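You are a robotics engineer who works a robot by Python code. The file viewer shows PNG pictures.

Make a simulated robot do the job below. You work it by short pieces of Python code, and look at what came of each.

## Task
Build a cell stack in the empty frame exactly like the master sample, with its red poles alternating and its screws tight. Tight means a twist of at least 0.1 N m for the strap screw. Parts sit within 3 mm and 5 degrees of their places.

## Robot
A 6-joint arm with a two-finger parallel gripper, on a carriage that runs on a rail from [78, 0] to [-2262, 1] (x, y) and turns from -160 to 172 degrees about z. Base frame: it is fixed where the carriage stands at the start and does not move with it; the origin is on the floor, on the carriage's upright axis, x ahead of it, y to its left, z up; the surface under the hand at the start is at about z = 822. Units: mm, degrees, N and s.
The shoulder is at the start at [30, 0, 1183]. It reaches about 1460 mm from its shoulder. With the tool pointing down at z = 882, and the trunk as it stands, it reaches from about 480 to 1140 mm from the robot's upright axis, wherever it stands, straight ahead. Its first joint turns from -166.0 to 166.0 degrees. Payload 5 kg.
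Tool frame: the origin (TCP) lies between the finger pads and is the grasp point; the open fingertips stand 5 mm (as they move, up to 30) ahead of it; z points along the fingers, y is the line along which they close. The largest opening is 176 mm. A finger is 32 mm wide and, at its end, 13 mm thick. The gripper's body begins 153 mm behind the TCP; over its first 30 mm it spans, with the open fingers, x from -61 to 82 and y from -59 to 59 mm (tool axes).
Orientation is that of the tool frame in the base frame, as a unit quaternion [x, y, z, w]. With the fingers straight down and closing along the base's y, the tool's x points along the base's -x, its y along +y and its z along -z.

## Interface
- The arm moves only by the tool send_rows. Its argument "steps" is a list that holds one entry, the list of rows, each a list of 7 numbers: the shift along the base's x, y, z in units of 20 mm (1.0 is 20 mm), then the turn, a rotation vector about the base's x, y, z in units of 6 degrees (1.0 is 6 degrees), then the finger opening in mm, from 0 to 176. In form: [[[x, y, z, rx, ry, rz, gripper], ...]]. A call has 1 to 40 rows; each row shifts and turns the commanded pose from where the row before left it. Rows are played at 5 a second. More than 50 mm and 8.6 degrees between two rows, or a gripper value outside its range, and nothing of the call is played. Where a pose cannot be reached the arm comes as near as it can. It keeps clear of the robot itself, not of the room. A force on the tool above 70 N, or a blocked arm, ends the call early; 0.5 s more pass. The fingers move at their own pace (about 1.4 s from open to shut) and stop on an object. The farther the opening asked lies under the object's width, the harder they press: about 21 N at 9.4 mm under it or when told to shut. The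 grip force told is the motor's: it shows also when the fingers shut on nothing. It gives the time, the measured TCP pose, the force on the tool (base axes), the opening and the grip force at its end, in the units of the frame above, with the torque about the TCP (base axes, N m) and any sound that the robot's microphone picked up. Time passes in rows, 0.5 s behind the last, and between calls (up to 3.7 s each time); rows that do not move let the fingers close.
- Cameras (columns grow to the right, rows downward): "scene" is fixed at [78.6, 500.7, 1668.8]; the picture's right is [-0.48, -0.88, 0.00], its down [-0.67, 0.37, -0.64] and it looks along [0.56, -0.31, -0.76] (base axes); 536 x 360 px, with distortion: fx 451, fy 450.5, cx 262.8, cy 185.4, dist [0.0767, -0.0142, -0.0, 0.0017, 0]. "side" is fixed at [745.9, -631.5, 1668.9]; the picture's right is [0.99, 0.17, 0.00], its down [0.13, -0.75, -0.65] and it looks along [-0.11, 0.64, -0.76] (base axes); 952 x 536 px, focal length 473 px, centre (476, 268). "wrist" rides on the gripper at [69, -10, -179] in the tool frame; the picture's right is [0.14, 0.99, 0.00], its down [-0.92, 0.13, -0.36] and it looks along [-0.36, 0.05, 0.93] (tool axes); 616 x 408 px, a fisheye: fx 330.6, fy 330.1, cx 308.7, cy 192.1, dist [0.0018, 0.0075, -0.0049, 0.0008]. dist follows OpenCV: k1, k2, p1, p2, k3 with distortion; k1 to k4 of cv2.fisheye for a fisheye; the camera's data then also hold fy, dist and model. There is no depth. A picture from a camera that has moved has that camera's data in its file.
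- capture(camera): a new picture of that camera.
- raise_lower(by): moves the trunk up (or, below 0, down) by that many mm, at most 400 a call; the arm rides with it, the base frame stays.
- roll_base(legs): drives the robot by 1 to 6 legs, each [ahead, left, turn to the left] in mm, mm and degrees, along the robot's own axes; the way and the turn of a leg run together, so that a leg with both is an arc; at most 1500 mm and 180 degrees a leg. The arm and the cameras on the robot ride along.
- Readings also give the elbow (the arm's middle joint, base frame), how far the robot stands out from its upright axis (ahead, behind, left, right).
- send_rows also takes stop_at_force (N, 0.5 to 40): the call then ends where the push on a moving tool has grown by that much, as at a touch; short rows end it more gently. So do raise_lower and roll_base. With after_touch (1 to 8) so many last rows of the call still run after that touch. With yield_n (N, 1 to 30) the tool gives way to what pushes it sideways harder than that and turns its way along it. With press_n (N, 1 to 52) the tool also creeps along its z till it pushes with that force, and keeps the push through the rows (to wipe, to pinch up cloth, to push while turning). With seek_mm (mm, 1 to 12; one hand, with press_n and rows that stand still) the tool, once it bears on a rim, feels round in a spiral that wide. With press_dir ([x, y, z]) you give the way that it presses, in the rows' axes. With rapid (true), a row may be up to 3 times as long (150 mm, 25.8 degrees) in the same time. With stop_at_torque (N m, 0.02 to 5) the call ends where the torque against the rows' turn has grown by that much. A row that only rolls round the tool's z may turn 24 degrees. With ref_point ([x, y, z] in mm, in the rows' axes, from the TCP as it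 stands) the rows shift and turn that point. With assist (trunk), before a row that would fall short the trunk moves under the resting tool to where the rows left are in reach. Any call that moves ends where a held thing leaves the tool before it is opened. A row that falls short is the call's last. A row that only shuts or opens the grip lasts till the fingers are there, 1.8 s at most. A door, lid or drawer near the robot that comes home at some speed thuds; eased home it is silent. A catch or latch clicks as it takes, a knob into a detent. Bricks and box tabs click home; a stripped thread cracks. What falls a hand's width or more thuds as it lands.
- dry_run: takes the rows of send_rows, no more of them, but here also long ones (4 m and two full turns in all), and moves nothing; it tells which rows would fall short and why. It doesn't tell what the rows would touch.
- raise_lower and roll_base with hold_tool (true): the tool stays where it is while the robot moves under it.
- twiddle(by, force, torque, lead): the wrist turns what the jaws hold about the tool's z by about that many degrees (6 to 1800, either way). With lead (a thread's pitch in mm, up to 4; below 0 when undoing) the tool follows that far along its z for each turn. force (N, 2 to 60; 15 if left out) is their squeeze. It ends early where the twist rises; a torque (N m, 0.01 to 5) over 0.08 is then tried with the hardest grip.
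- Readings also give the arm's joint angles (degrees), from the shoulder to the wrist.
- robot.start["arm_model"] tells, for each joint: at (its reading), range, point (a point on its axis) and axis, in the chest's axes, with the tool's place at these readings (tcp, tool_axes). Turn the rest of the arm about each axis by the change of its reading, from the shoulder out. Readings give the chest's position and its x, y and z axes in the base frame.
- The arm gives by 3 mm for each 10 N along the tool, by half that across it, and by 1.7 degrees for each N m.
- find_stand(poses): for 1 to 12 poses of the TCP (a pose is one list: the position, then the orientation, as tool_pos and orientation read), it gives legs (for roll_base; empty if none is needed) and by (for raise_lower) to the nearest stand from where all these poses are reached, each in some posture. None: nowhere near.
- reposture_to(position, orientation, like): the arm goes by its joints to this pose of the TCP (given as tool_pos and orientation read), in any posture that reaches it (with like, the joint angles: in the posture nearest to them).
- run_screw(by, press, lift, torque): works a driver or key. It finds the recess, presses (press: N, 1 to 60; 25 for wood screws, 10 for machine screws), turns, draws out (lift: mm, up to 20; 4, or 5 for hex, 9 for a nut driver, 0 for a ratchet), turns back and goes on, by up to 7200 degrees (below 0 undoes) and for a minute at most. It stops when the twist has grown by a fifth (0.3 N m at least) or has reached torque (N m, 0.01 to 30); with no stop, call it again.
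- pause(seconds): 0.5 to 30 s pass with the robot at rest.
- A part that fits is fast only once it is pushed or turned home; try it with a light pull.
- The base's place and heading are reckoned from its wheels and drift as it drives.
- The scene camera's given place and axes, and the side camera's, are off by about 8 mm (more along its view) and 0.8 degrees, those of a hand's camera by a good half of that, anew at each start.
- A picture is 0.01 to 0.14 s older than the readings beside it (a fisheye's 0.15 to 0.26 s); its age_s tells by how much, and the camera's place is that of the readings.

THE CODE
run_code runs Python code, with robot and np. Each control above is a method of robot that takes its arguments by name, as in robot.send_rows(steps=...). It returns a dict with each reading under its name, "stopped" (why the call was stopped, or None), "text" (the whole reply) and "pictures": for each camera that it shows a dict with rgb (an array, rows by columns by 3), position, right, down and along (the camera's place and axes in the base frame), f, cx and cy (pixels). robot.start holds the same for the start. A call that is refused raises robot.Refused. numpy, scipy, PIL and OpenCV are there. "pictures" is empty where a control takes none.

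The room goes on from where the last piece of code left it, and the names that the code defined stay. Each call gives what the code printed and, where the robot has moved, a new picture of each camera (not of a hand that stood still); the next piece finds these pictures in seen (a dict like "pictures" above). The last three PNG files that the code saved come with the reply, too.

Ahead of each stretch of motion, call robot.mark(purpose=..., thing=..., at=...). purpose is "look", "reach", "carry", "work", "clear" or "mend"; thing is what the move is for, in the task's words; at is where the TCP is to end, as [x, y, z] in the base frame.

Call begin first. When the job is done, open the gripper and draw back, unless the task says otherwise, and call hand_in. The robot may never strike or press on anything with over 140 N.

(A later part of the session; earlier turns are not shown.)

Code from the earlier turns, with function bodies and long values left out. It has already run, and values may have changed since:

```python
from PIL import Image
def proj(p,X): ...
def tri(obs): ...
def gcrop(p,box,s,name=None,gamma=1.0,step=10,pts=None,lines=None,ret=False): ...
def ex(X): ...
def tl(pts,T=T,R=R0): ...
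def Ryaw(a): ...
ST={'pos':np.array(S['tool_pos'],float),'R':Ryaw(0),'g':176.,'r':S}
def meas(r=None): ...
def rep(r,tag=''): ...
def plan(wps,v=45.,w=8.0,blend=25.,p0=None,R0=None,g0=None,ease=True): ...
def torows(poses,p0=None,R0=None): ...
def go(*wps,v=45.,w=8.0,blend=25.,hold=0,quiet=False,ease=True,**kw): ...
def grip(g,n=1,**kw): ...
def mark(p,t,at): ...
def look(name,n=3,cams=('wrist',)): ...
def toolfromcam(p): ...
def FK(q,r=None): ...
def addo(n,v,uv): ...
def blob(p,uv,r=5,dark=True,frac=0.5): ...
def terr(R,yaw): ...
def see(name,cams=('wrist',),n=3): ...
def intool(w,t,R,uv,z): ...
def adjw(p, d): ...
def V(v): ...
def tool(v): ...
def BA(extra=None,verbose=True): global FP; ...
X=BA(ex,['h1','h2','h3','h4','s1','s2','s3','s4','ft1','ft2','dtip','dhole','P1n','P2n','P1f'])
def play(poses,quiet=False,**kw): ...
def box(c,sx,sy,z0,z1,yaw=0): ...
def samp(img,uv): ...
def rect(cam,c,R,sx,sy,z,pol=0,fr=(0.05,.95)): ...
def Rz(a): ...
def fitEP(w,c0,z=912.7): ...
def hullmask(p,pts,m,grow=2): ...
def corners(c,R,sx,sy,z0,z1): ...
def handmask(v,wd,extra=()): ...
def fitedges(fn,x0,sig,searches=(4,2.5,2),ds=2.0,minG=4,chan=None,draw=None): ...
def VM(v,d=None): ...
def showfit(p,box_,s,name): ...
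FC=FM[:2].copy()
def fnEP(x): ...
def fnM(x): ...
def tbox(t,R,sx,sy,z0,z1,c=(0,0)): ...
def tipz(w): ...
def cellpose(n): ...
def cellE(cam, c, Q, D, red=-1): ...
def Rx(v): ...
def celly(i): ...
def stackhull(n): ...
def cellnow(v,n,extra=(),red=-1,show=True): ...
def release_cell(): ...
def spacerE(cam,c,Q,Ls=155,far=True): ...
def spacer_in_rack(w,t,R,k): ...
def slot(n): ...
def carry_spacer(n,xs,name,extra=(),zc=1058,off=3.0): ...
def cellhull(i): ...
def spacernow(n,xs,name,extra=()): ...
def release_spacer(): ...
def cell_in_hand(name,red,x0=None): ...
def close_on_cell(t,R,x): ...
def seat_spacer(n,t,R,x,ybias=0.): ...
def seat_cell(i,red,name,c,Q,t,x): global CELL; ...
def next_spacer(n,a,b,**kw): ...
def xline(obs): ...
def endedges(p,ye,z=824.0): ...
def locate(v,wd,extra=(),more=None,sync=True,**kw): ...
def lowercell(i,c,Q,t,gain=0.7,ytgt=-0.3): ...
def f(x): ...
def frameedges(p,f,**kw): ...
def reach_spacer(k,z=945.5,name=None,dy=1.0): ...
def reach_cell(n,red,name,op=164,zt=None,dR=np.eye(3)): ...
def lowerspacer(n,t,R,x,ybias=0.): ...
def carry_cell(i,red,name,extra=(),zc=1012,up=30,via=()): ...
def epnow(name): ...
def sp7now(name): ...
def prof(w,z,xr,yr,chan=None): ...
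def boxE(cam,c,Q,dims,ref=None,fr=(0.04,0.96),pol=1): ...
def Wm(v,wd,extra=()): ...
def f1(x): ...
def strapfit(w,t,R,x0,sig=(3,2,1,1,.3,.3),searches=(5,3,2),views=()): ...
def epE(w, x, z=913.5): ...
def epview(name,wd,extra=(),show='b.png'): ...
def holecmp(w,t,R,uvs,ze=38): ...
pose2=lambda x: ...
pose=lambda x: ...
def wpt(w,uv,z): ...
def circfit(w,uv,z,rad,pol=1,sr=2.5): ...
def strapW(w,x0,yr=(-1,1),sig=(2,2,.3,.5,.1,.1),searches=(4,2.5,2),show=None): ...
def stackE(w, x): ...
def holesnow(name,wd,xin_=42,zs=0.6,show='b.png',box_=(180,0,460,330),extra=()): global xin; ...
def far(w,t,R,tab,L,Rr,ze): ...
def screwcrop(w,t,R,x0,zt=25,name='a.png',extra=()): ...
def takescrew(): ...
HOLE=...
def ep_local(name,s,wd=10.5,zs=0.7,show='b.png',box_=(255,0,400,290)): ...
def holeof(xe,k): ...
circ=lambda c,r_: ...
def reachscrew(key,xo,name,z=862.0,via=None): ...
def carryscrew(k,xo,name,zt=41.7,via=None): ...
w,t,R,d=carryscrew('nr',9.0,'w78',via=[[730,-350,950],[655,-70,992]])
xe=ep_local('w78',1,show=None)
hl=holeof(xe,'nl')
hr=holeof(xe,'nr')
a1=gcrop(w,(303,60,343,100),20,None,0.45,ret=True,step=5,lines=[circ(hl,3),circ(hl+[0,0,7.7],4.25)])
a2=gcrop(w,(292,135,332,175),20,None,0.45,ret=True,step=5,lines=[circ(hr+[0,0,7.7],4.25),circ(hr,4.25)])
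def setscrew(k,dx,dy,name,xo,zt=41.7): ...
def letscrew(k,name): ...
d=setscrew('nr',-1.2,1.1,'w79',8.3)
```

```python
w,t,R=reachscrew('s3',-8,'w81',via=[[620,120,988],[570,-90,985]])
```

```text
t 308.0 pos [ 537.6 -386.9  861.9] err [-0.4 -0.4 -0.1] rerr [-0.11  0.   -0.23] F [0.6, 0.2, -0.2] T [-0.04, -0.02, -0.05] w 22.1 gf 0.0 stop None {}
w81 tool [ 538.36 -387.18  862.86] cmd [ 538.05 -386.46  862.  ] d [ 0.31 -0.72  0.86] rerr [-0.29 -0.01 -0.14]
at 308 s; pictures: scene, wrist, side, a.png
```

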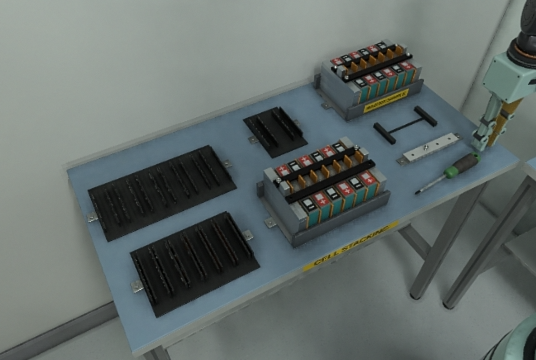

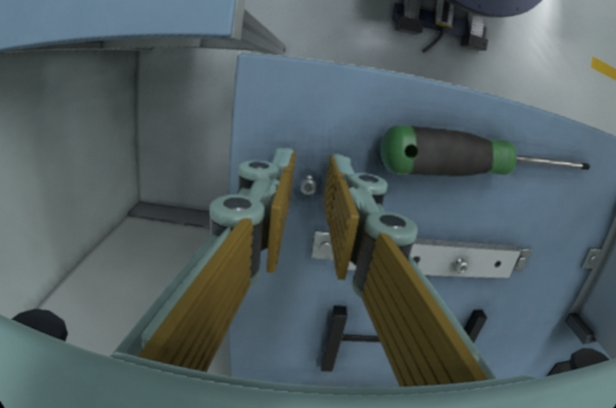

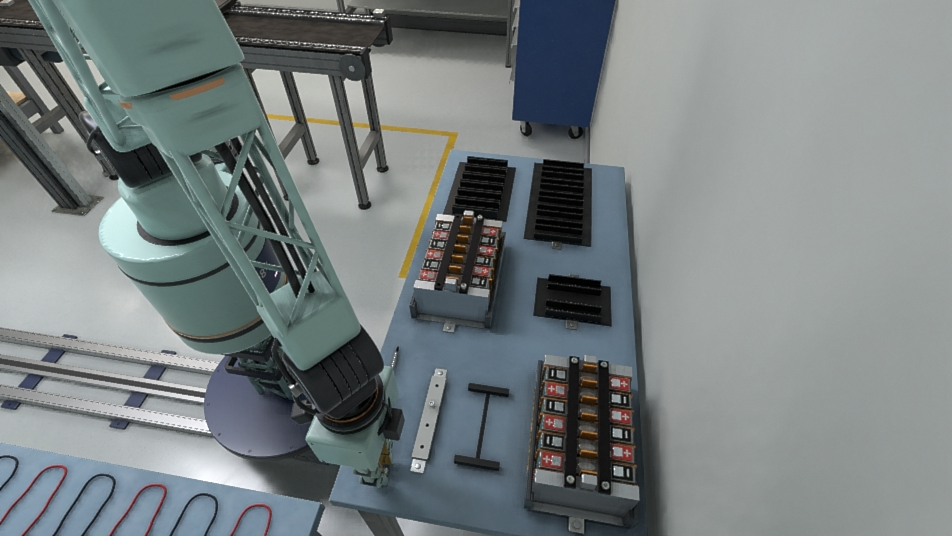

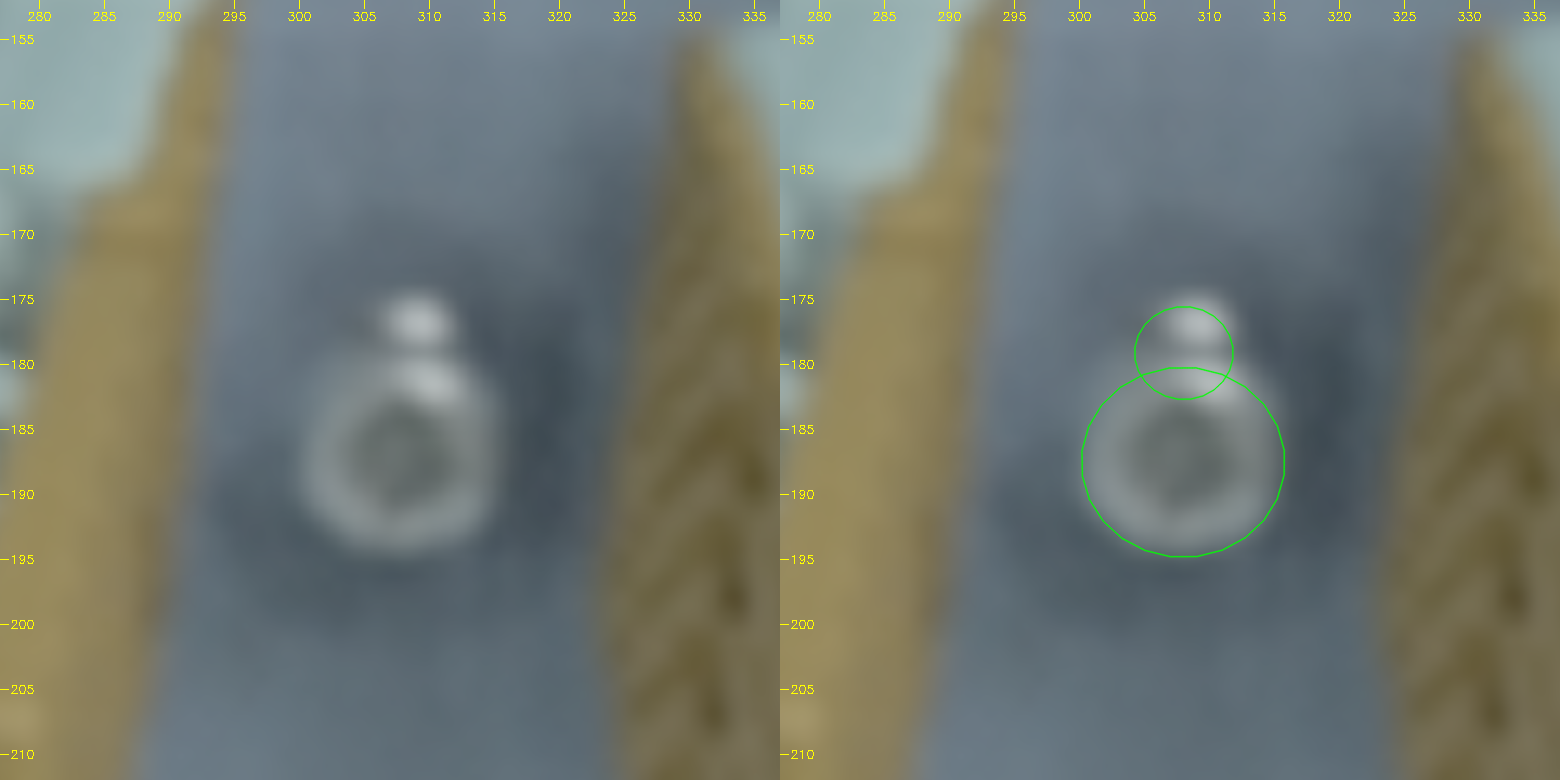

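```python
takescrew()
w,t,R,d=carryscrew('nl',-7.7,'w82',zt=42.3,via=[[540,-350,950],[555,-70,992]])
```

```text
t 309.6 pos [ 537.5 -386.9  861.9] err [-0.5 -0.4 -0.1] rerr [-0.11  0.   -0.23] F [0.0, 0.0, 0.7] T [0.0, -0.01, 0.02] w 10.4 gf 20.4 stop None {}
 t 314.3 pos [559.4 167.4 968.3] err [-0.6 -1.1 -0.5] rerr [-0.23 -0.11 -0.11] F [0.5, -0.1, 0.8] T [-0.02, 0.0, 0.01] w 10.4 gf 20.5 stop None {}
w82 tool [560.3  166.89 969.33] cmd [560.   168.54 968.8 ] d [ 0.3  -1.65  0.53] rerr [-0.22 -0.06 -0.1 ]
EP [  0.44  -0.69 913.44  -0.  ] [(22, -0.02), (18, 0.03), (40, 0.03), (13, -0.03), (0, None), (0, None)]
hole-tip [ -0.2    1.54 -13.61]
at 314 s; pictures: scene, wrist, side, b.png, a.png
```

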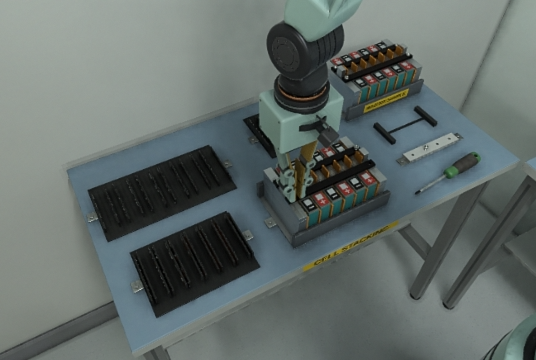

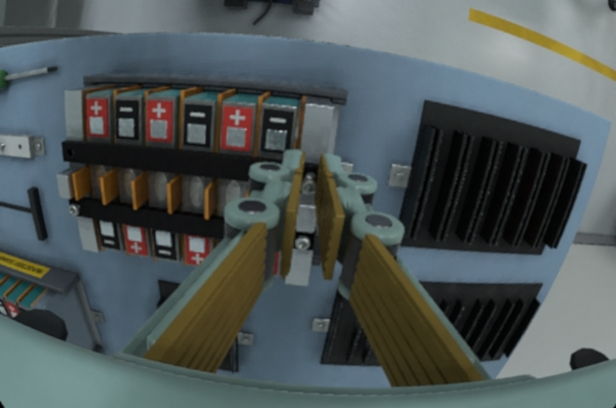

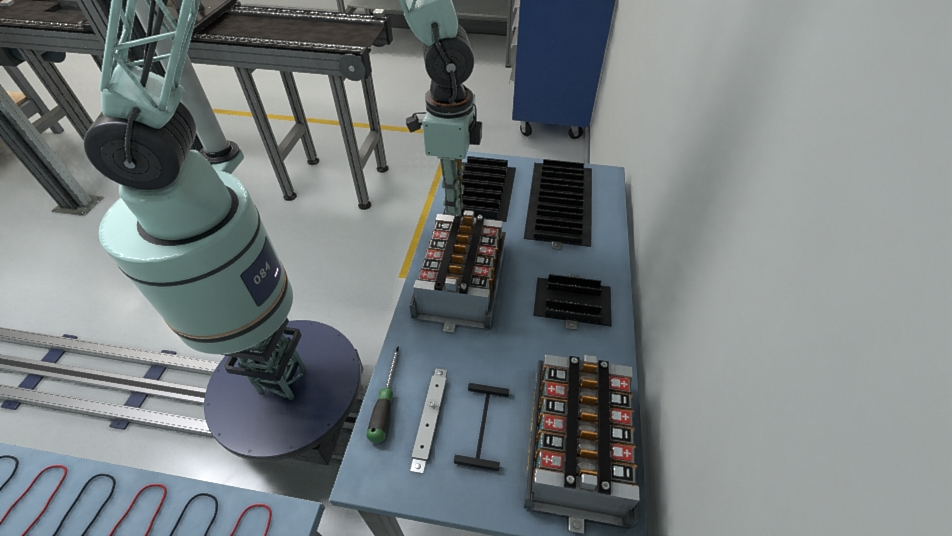

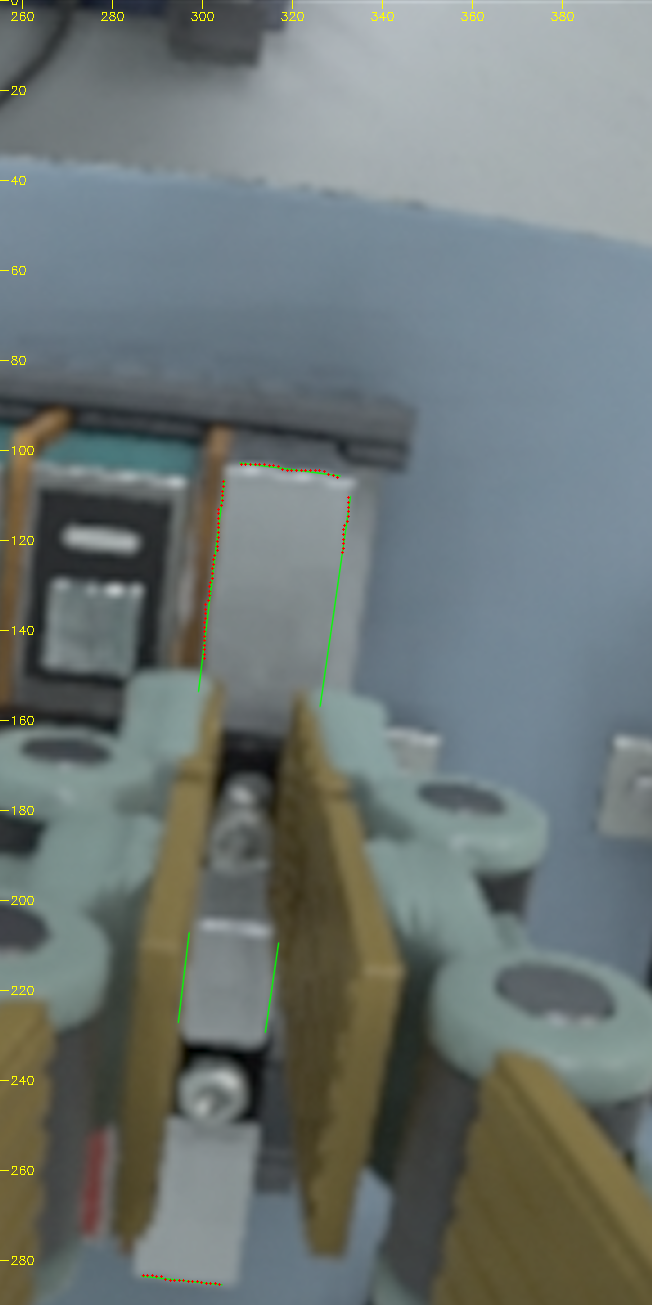

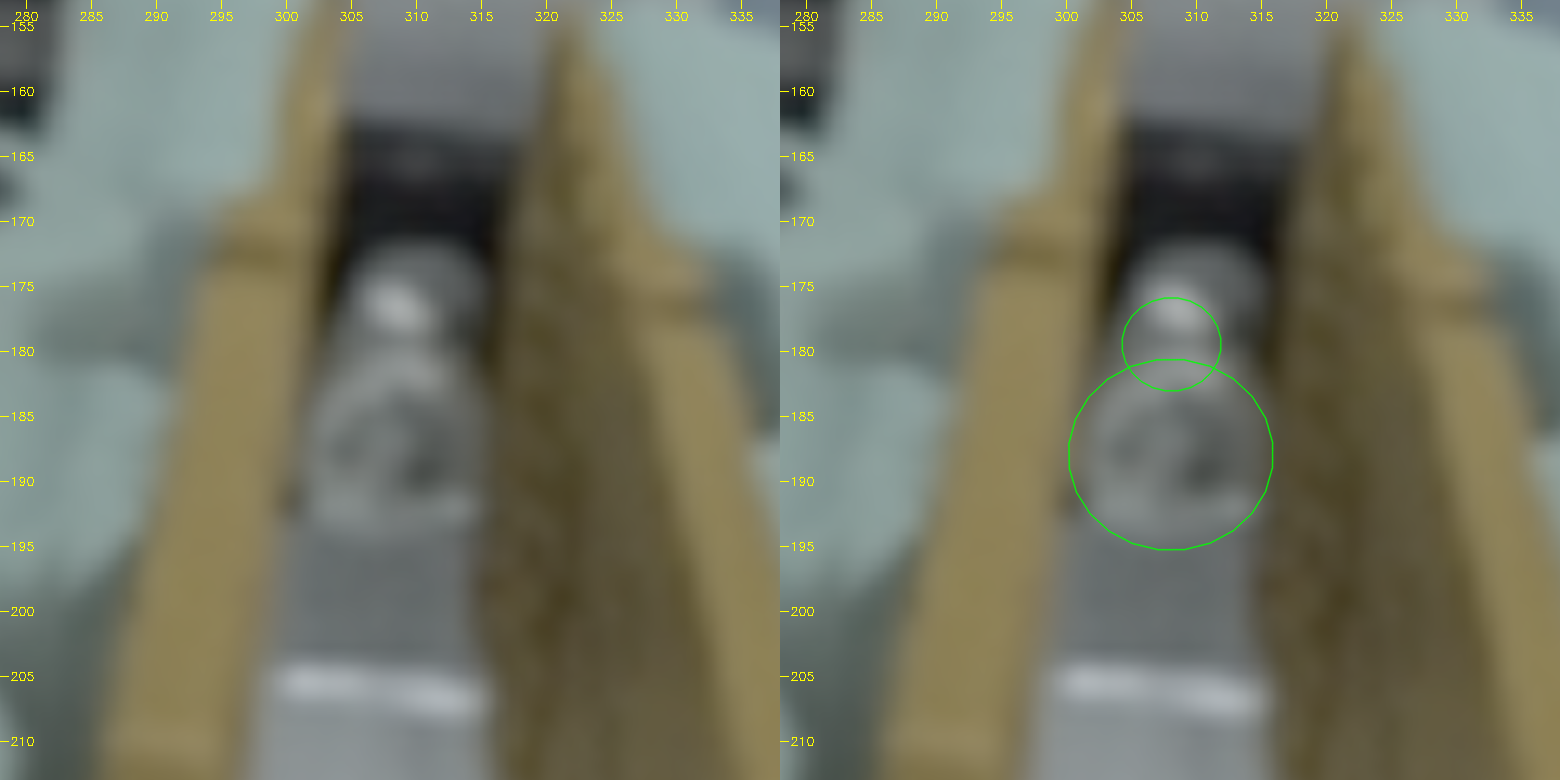

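```python
d=setscrew('nl',-0.5,1.7,'w83',-7.7,42.3)
if abs(d[2])<2 and np.linalg.norm(d[:2])<1.4: letscrew('nl','w84')
```

```text
t 316.6 pos [559.1 168.7 954. ] err [-0.4 -1.5 -1. ] rerr [-0.11 -0.11 -0.11] F [-0.1, 0.2, -1.1] T [-0.02, 0.03, -0.01] w 10.4 gf 20.8 stop stopped in row 9: the force on the tool changed by as much as was asked; the commanded pose now lies on the row's line, as far along as the tool got {}
w83 tool [560.   169.56 954.78] cmd [559.5  170.24 955.  ] d [ 0.5  -0.68 -0.22] rerr [-0.27 -0.02 -0.16]
EP [  0.72   0.25 913.74   0.05] [(24, -0.05), (18, 0.0), (35, 0.05), (7, -0.07), (0, None), (7, -0.16)]
hole-tip [-0.09 -0.17  1.26]
 t 317.6 pos [557.2 169.9 953.8] err [-2.3 -0.3 -1.2] rerr [-0.23  0.11 -0.23] F [0.4, 0.0, -0.2] T [0.02, 0.0, 0.02] w 18.0 gf 0.0 stop None {}
w84 tool [558.89 169.11 955.03] cmd [559.5  170.24 955.  ] d [-0.62 -1.13  0.03] rerr [-0.27  0.02 -0.28]
EP [  0.2   -1.73 913.08  -0.23] [(24, -0.04), (18, 0.04), (35, -0.08), (8, 0.17), (0, None), (20, 0.17)]
at 318 s; pictures: scene, wrist, side, a.png, b.png
```

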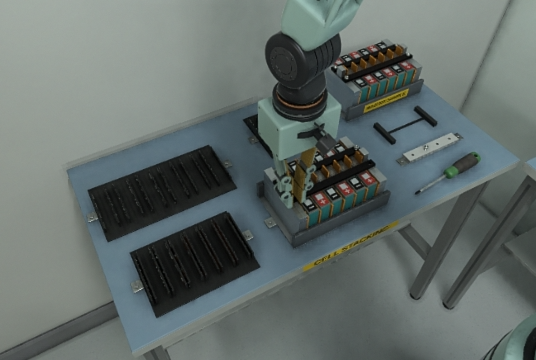

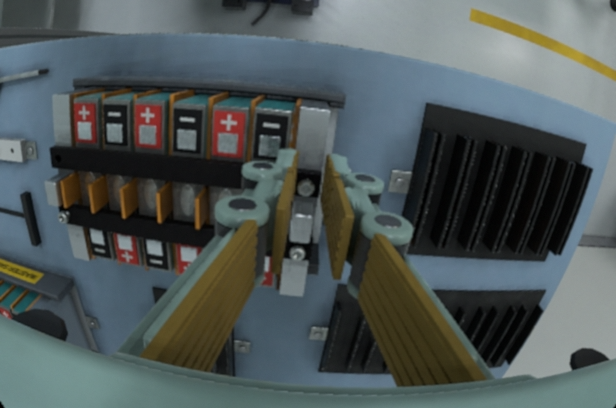

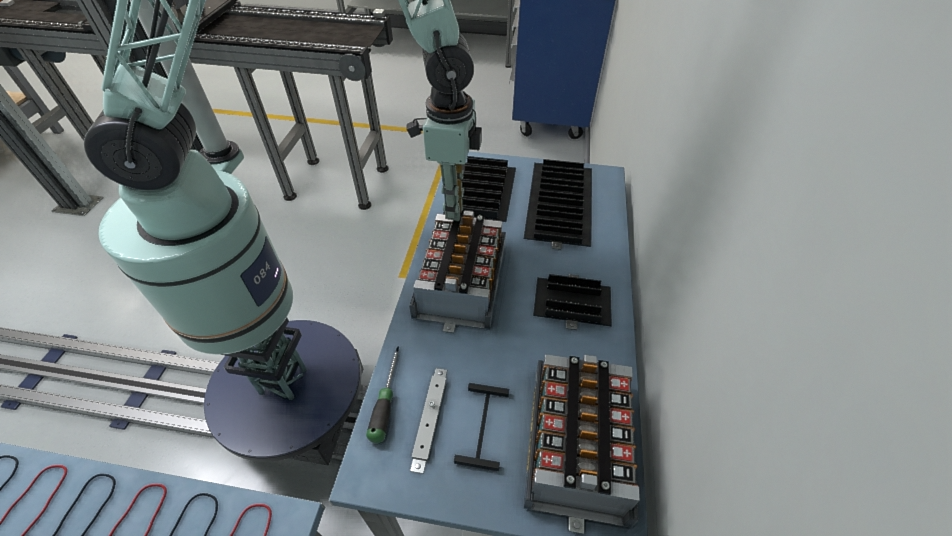

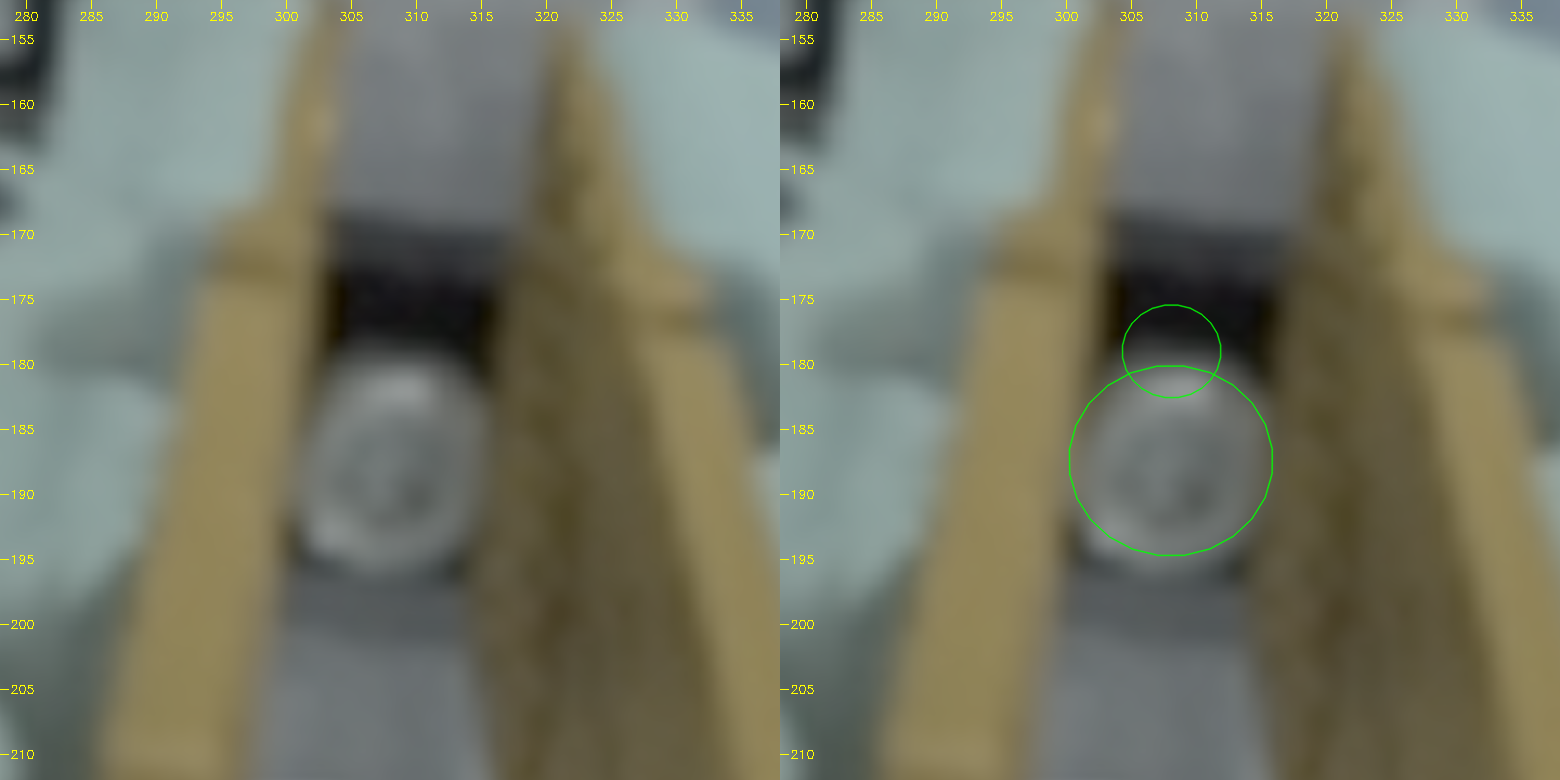

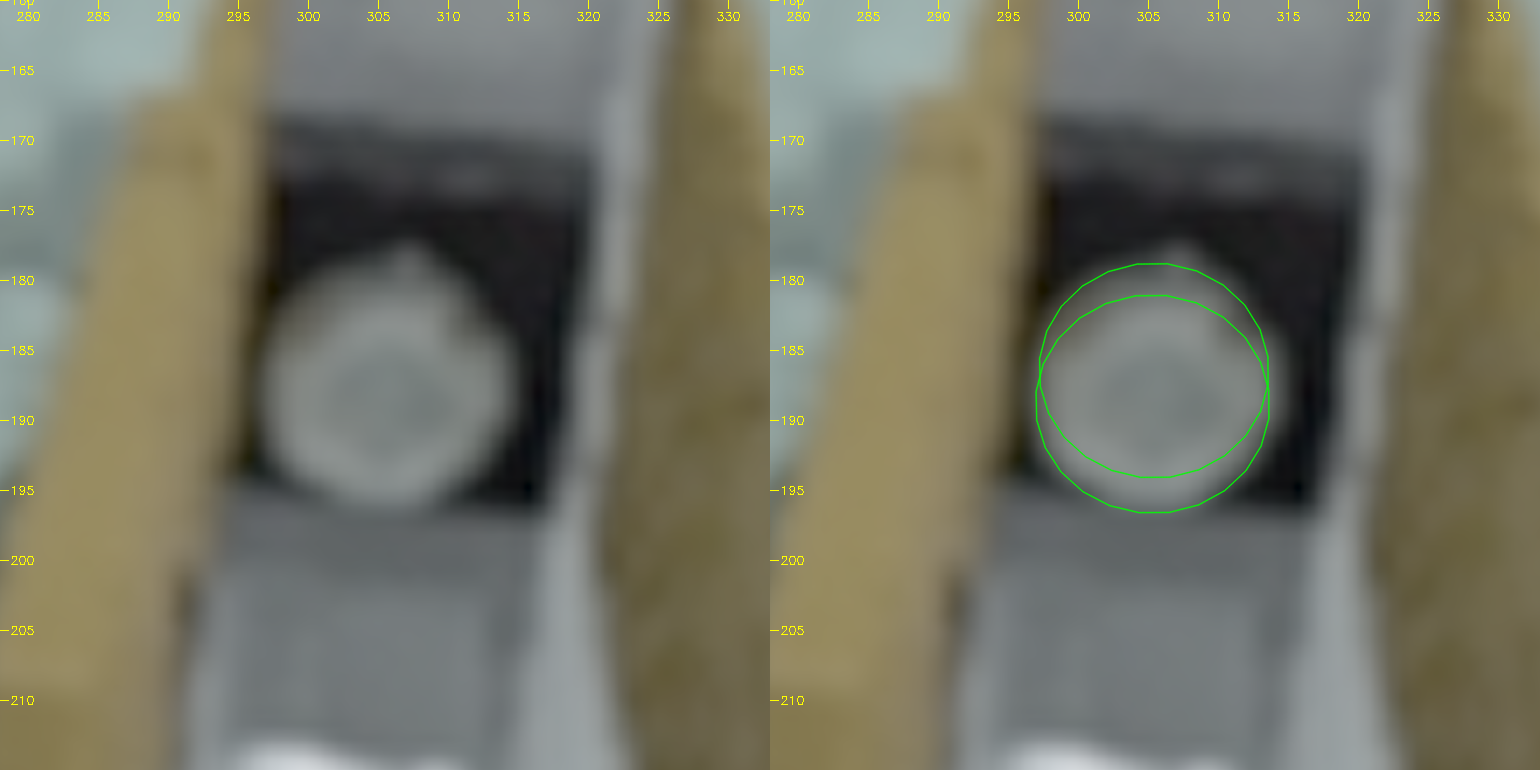

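```python
P1,e=tri([(V('w65'),(219.6,105.5)),(V('w73'),(124.5,124.5)),(V('w81'),(462,265.5)),(V('w74'),(106.5,97.5))]); print(P1.round(2),e)
P1b,e=tri([(V('w65'),blob(V('w65'),(219.8,105),5))]+[(V(n),blob(V(n),uv,3)) for n,uv in (('w73',(124,124.5)),('w81',(462,265.5)))]); print(P1b.round(2),e)
X['s1']=np.array([598.0,-254.8,838.0])
w,t,R=reachscrew('s1',-8,'w85',z=863.0,via=[[562,120,988],[578,-90,985]])
```

```text
[ 598.4  -256.11  836.43] [array([ 0.5, -0.3]), array([ 0.3, -1.5]), array([-0.7,  1.1]), array([0. , 0.1])]
[ 597.99 -255.77  838.3 ] [array([0.3, 0.2]), array([-0. , -0.3]), array([-0.1,  0. ])]
 t 321.6 pos [ 588.4 -256.   862. ] err [-1.6 -1.2 -1. ] rerr [-0.23  0.   -0.23] F [-0.6, -0.1, 0.8] T [0.03, -0.02, 0.01] w 21.9 gf 0.2 stop None {}
w85 tool [ 589.67 -255.66  864.  ] cmd [ 590.  -254.8  863. ] d [-0.33 -0.86  1.  ] rerr [-0.27  0.05 -0.09]
at 322 s; pictures: scene, wrist, side, a.png
```

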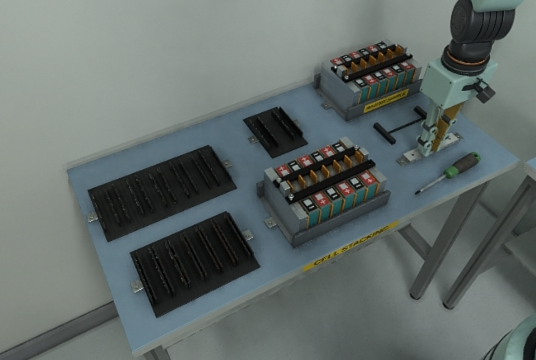

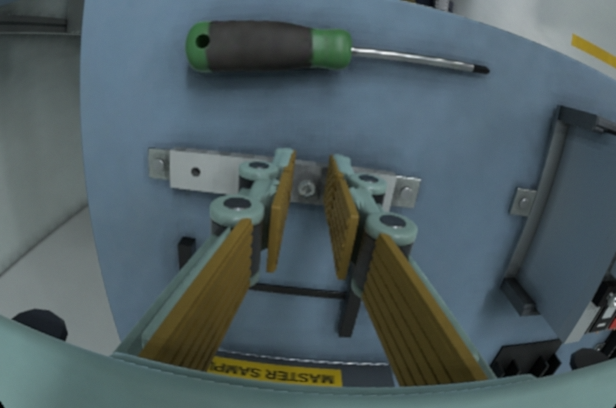

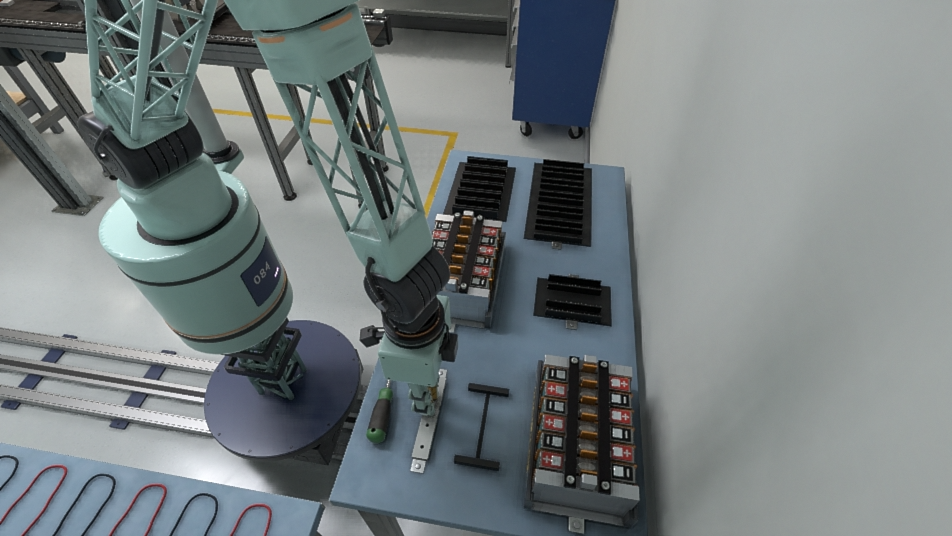

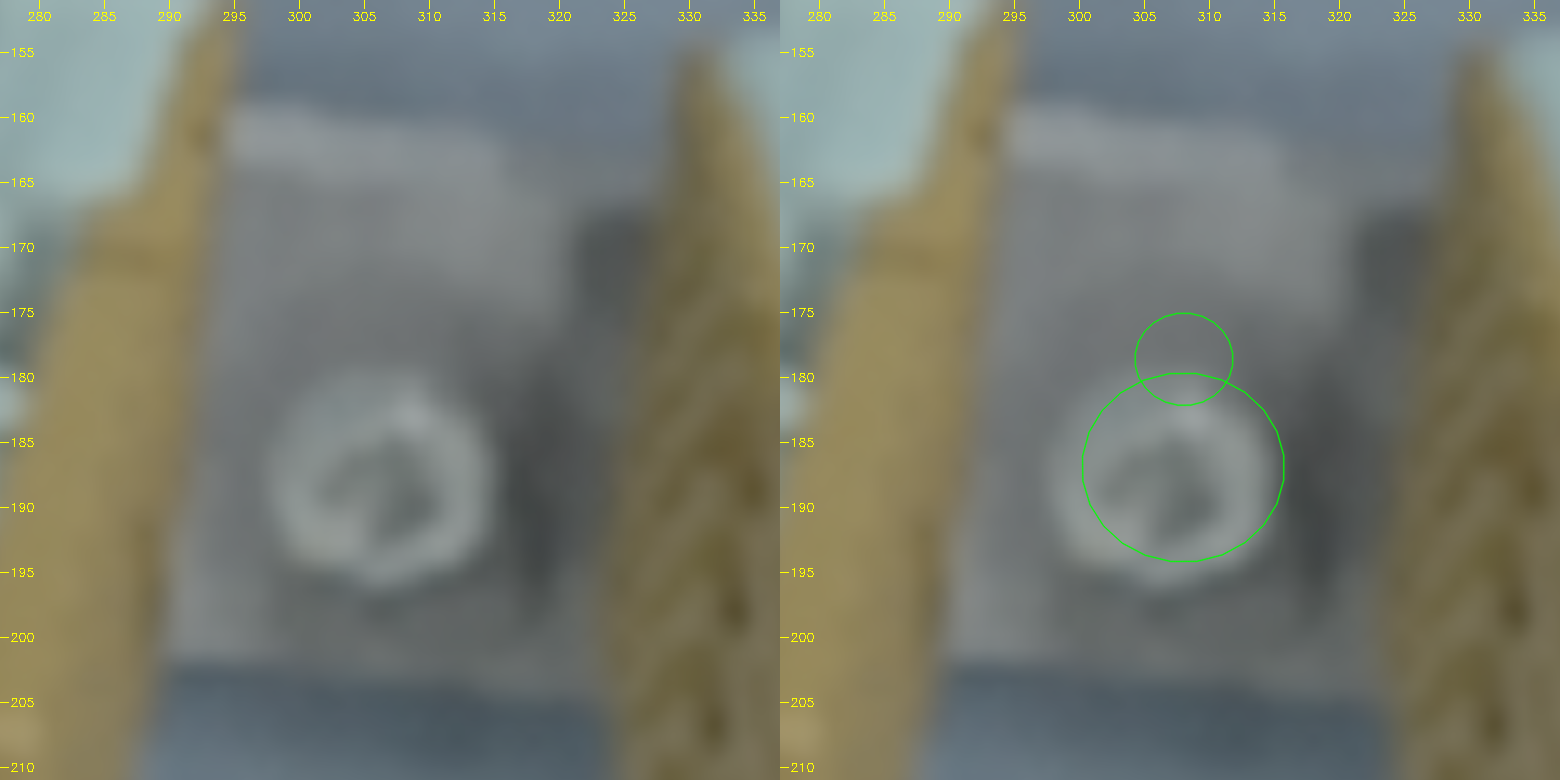

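```python
takescrew()
w,t,R,d=carryscrew('fl',-8.2,'w86',zt=42.3,via=[[585,-225,935],[563,-110,984]])
```

```text
t 323.2 pos [ 588.4 -255.9  862.2] err [-1.6 -1.1 -0.8] rerr [-0.23  0.   -0.23] F [-0.3, 0.1, 0.9] T [0.01, 0.02, -0.01] w 10.9 gf 20.7 stop None {}
 t 326.1 pos [559.4 -38.4 968.2] err [ 0.2 -0.  -0.6] rerr [-0.23  0.   -0.23] F [-0.8, 0.5, -0.1] T [0.02, -0.01, -0.02] w 10.9 gf 20.0 stop None {}
w86 tool [559.1  -38.6  969.75] cmd [559.2  -38.36 968.8 ] d [-0.1  -0.23  0.95] rerr [-0.24  0.01 -0.13]
EP [ -0.31  -0.01 913.21  -0.04] [(22, -0.06), (18, -0.02), (38, 0.02), (39, 0.0), (0, None), (0, None)]
hole-tip [ -0.19   0.73 -14.24]
at 326 s; pictures: scene, wrist, side, b.png, a.png
```

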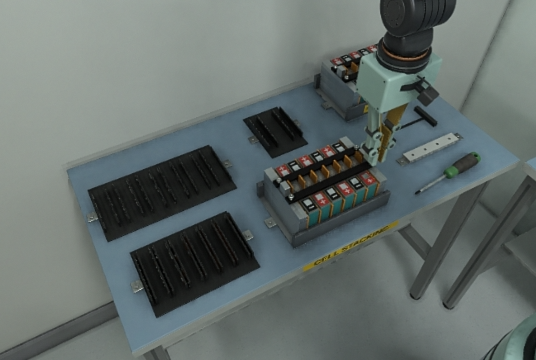

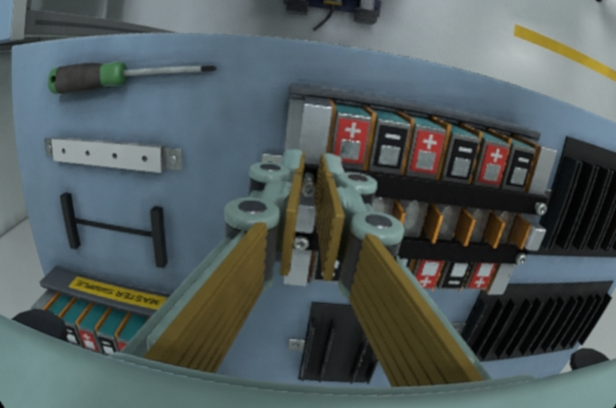

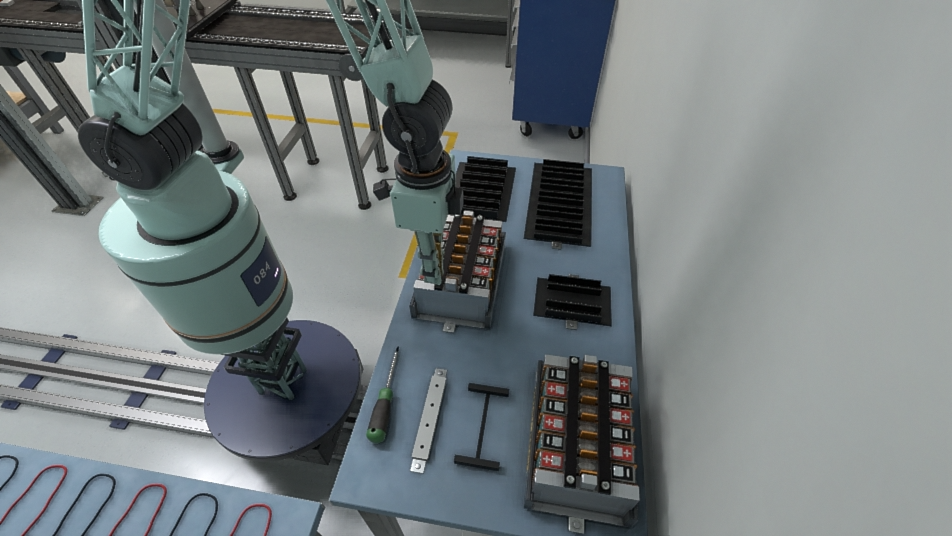

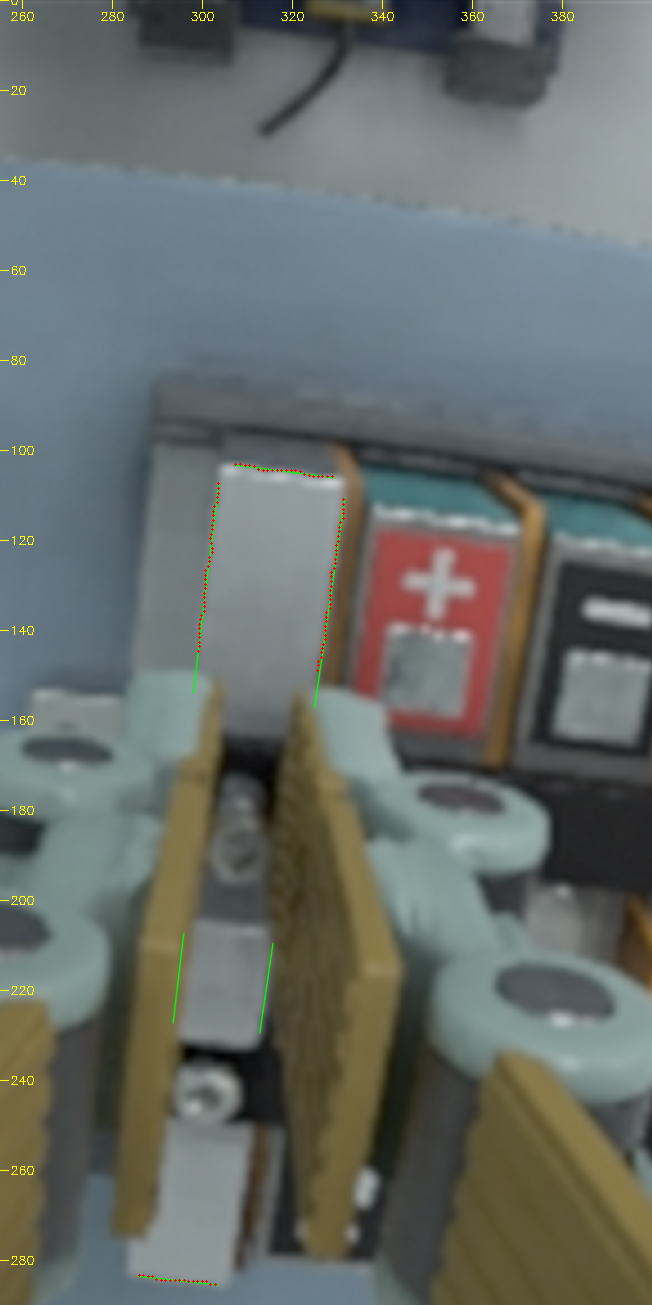

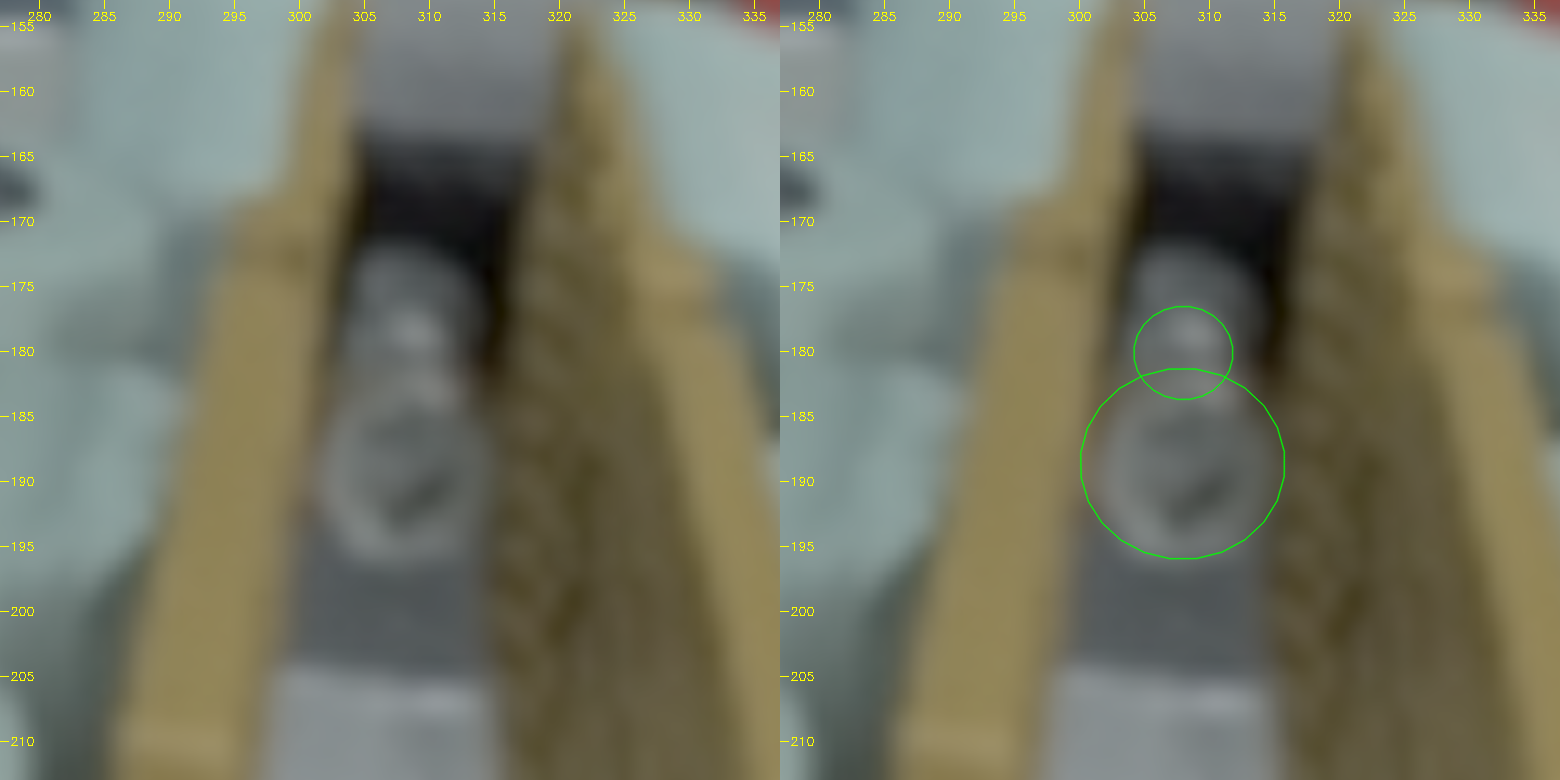

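```python
d=setscrew('fl',-0.7,0.5,'w87',-8.5,42.3)
if abs(d[2])<2 and np.linalg.norm(d[:2])<1.4: letscrew('fl','w88')
```

```text
t 328.6 pos [558.2 -37.3 952.9] err [-0.3  0.6 -1. ] rerr [-0.23  0.   -0.23] F [1.0, -0.7, -2.5] T [0.01, -0.01, 0.01] w 10.3 gf 21.0 stop stopped in row 10: the force on the tool changed by as much as was asked; the commanded pose now lies on the row's line, as far along as the tool got {}
w87 tool [558.11 -38.68 954.48] cmd [558.5  -37.86 953.9 ] d [-0.4  -0.82  0.58] rerr [-0.27 -0.02 -0.18]
EP [ -0.85  -0.66 914.34   0.2 ] [(24, -0.09), (18, 0.07), (32, -0.04), (35, 0.09), (0, None), (4, -0.34)]
hole-tip [-0.57  0.09  2.15]
at 329 s; pictures: scene, wrist, side, a.png
```

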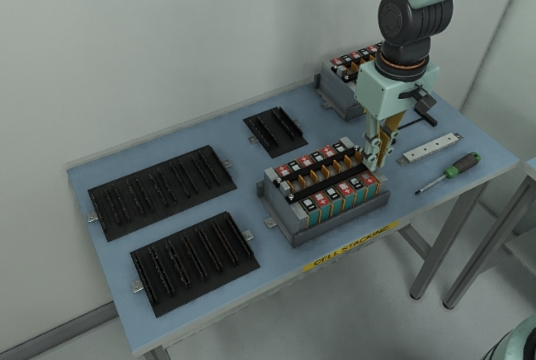

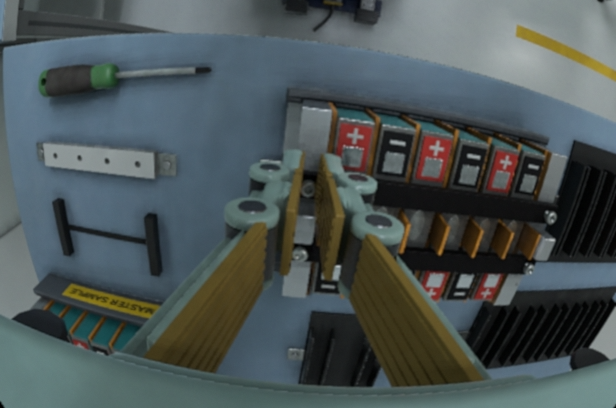

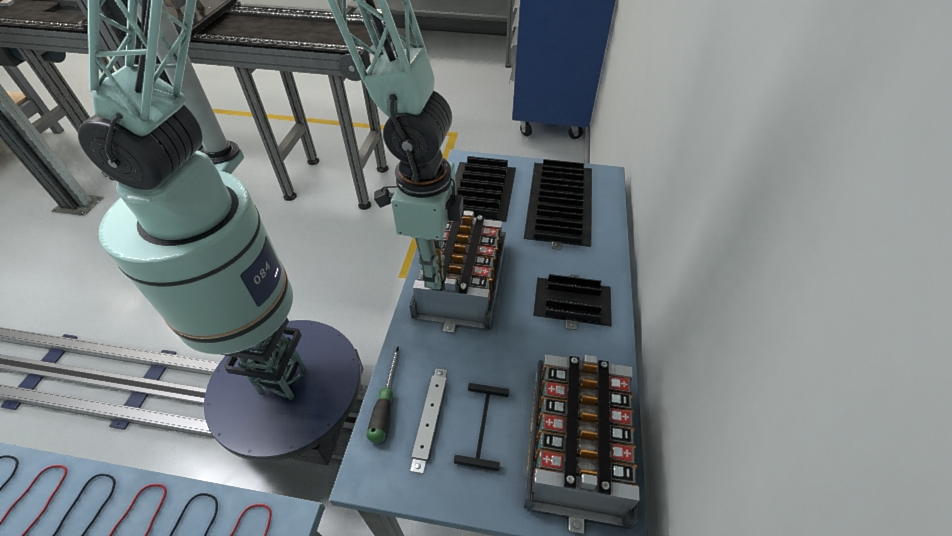

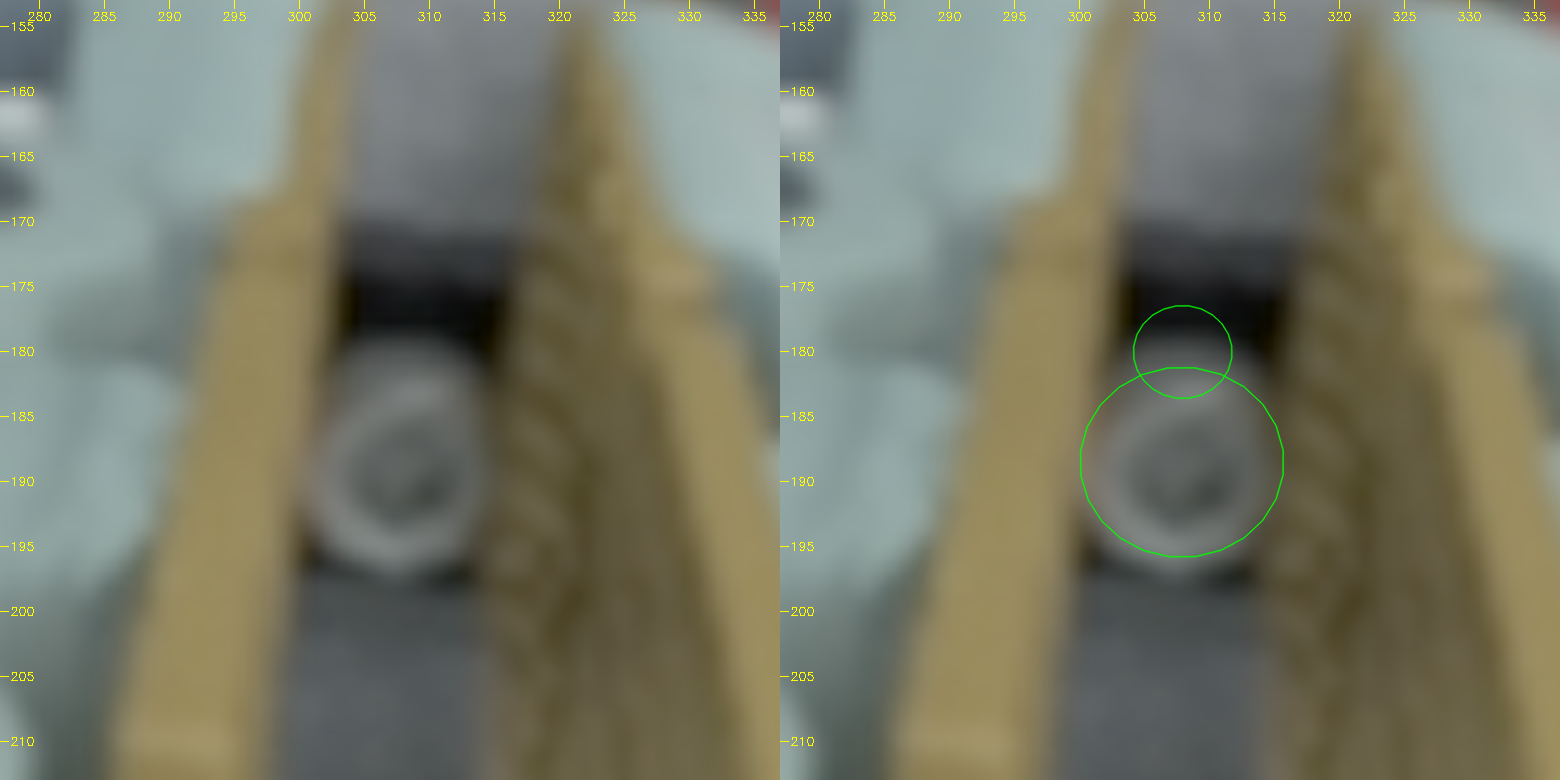

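```python
letscrew('fl','w88')
gcrop(V('w85'),(170,0,510,100),5.5,'a.png',0.55,step=20); gcrop(V('w81'),(360,100,610,200),7,'c.png',0.55,step=20)
```

```text
t 329.6 pos [558.3 -37.3 953.2] err [-0.2  0.6 -0.7] rerr [-0.23  0.11 -0.23] F [0.0, 1.0, -0.6] T [0.01, 0.02, -0.02] w 17.9 gf 0.1 stop None {}
w88 tool [558.22 -38.63 954.81] cmd [558.5  -37.86 953.9 ] d [-0.28 -0.76  0.91] rerr [-0.26  0.03 -0.17]
EP [ -0.89  -0.74 914.17   0.22] [(24, -0.06), (18, 0.08), (35, -0.0), (37, 0.06), (9, 0.14), (21, -0.12)]
at 330 s; pictures: scene, wrist, side, b.png, a.png, c.png
```

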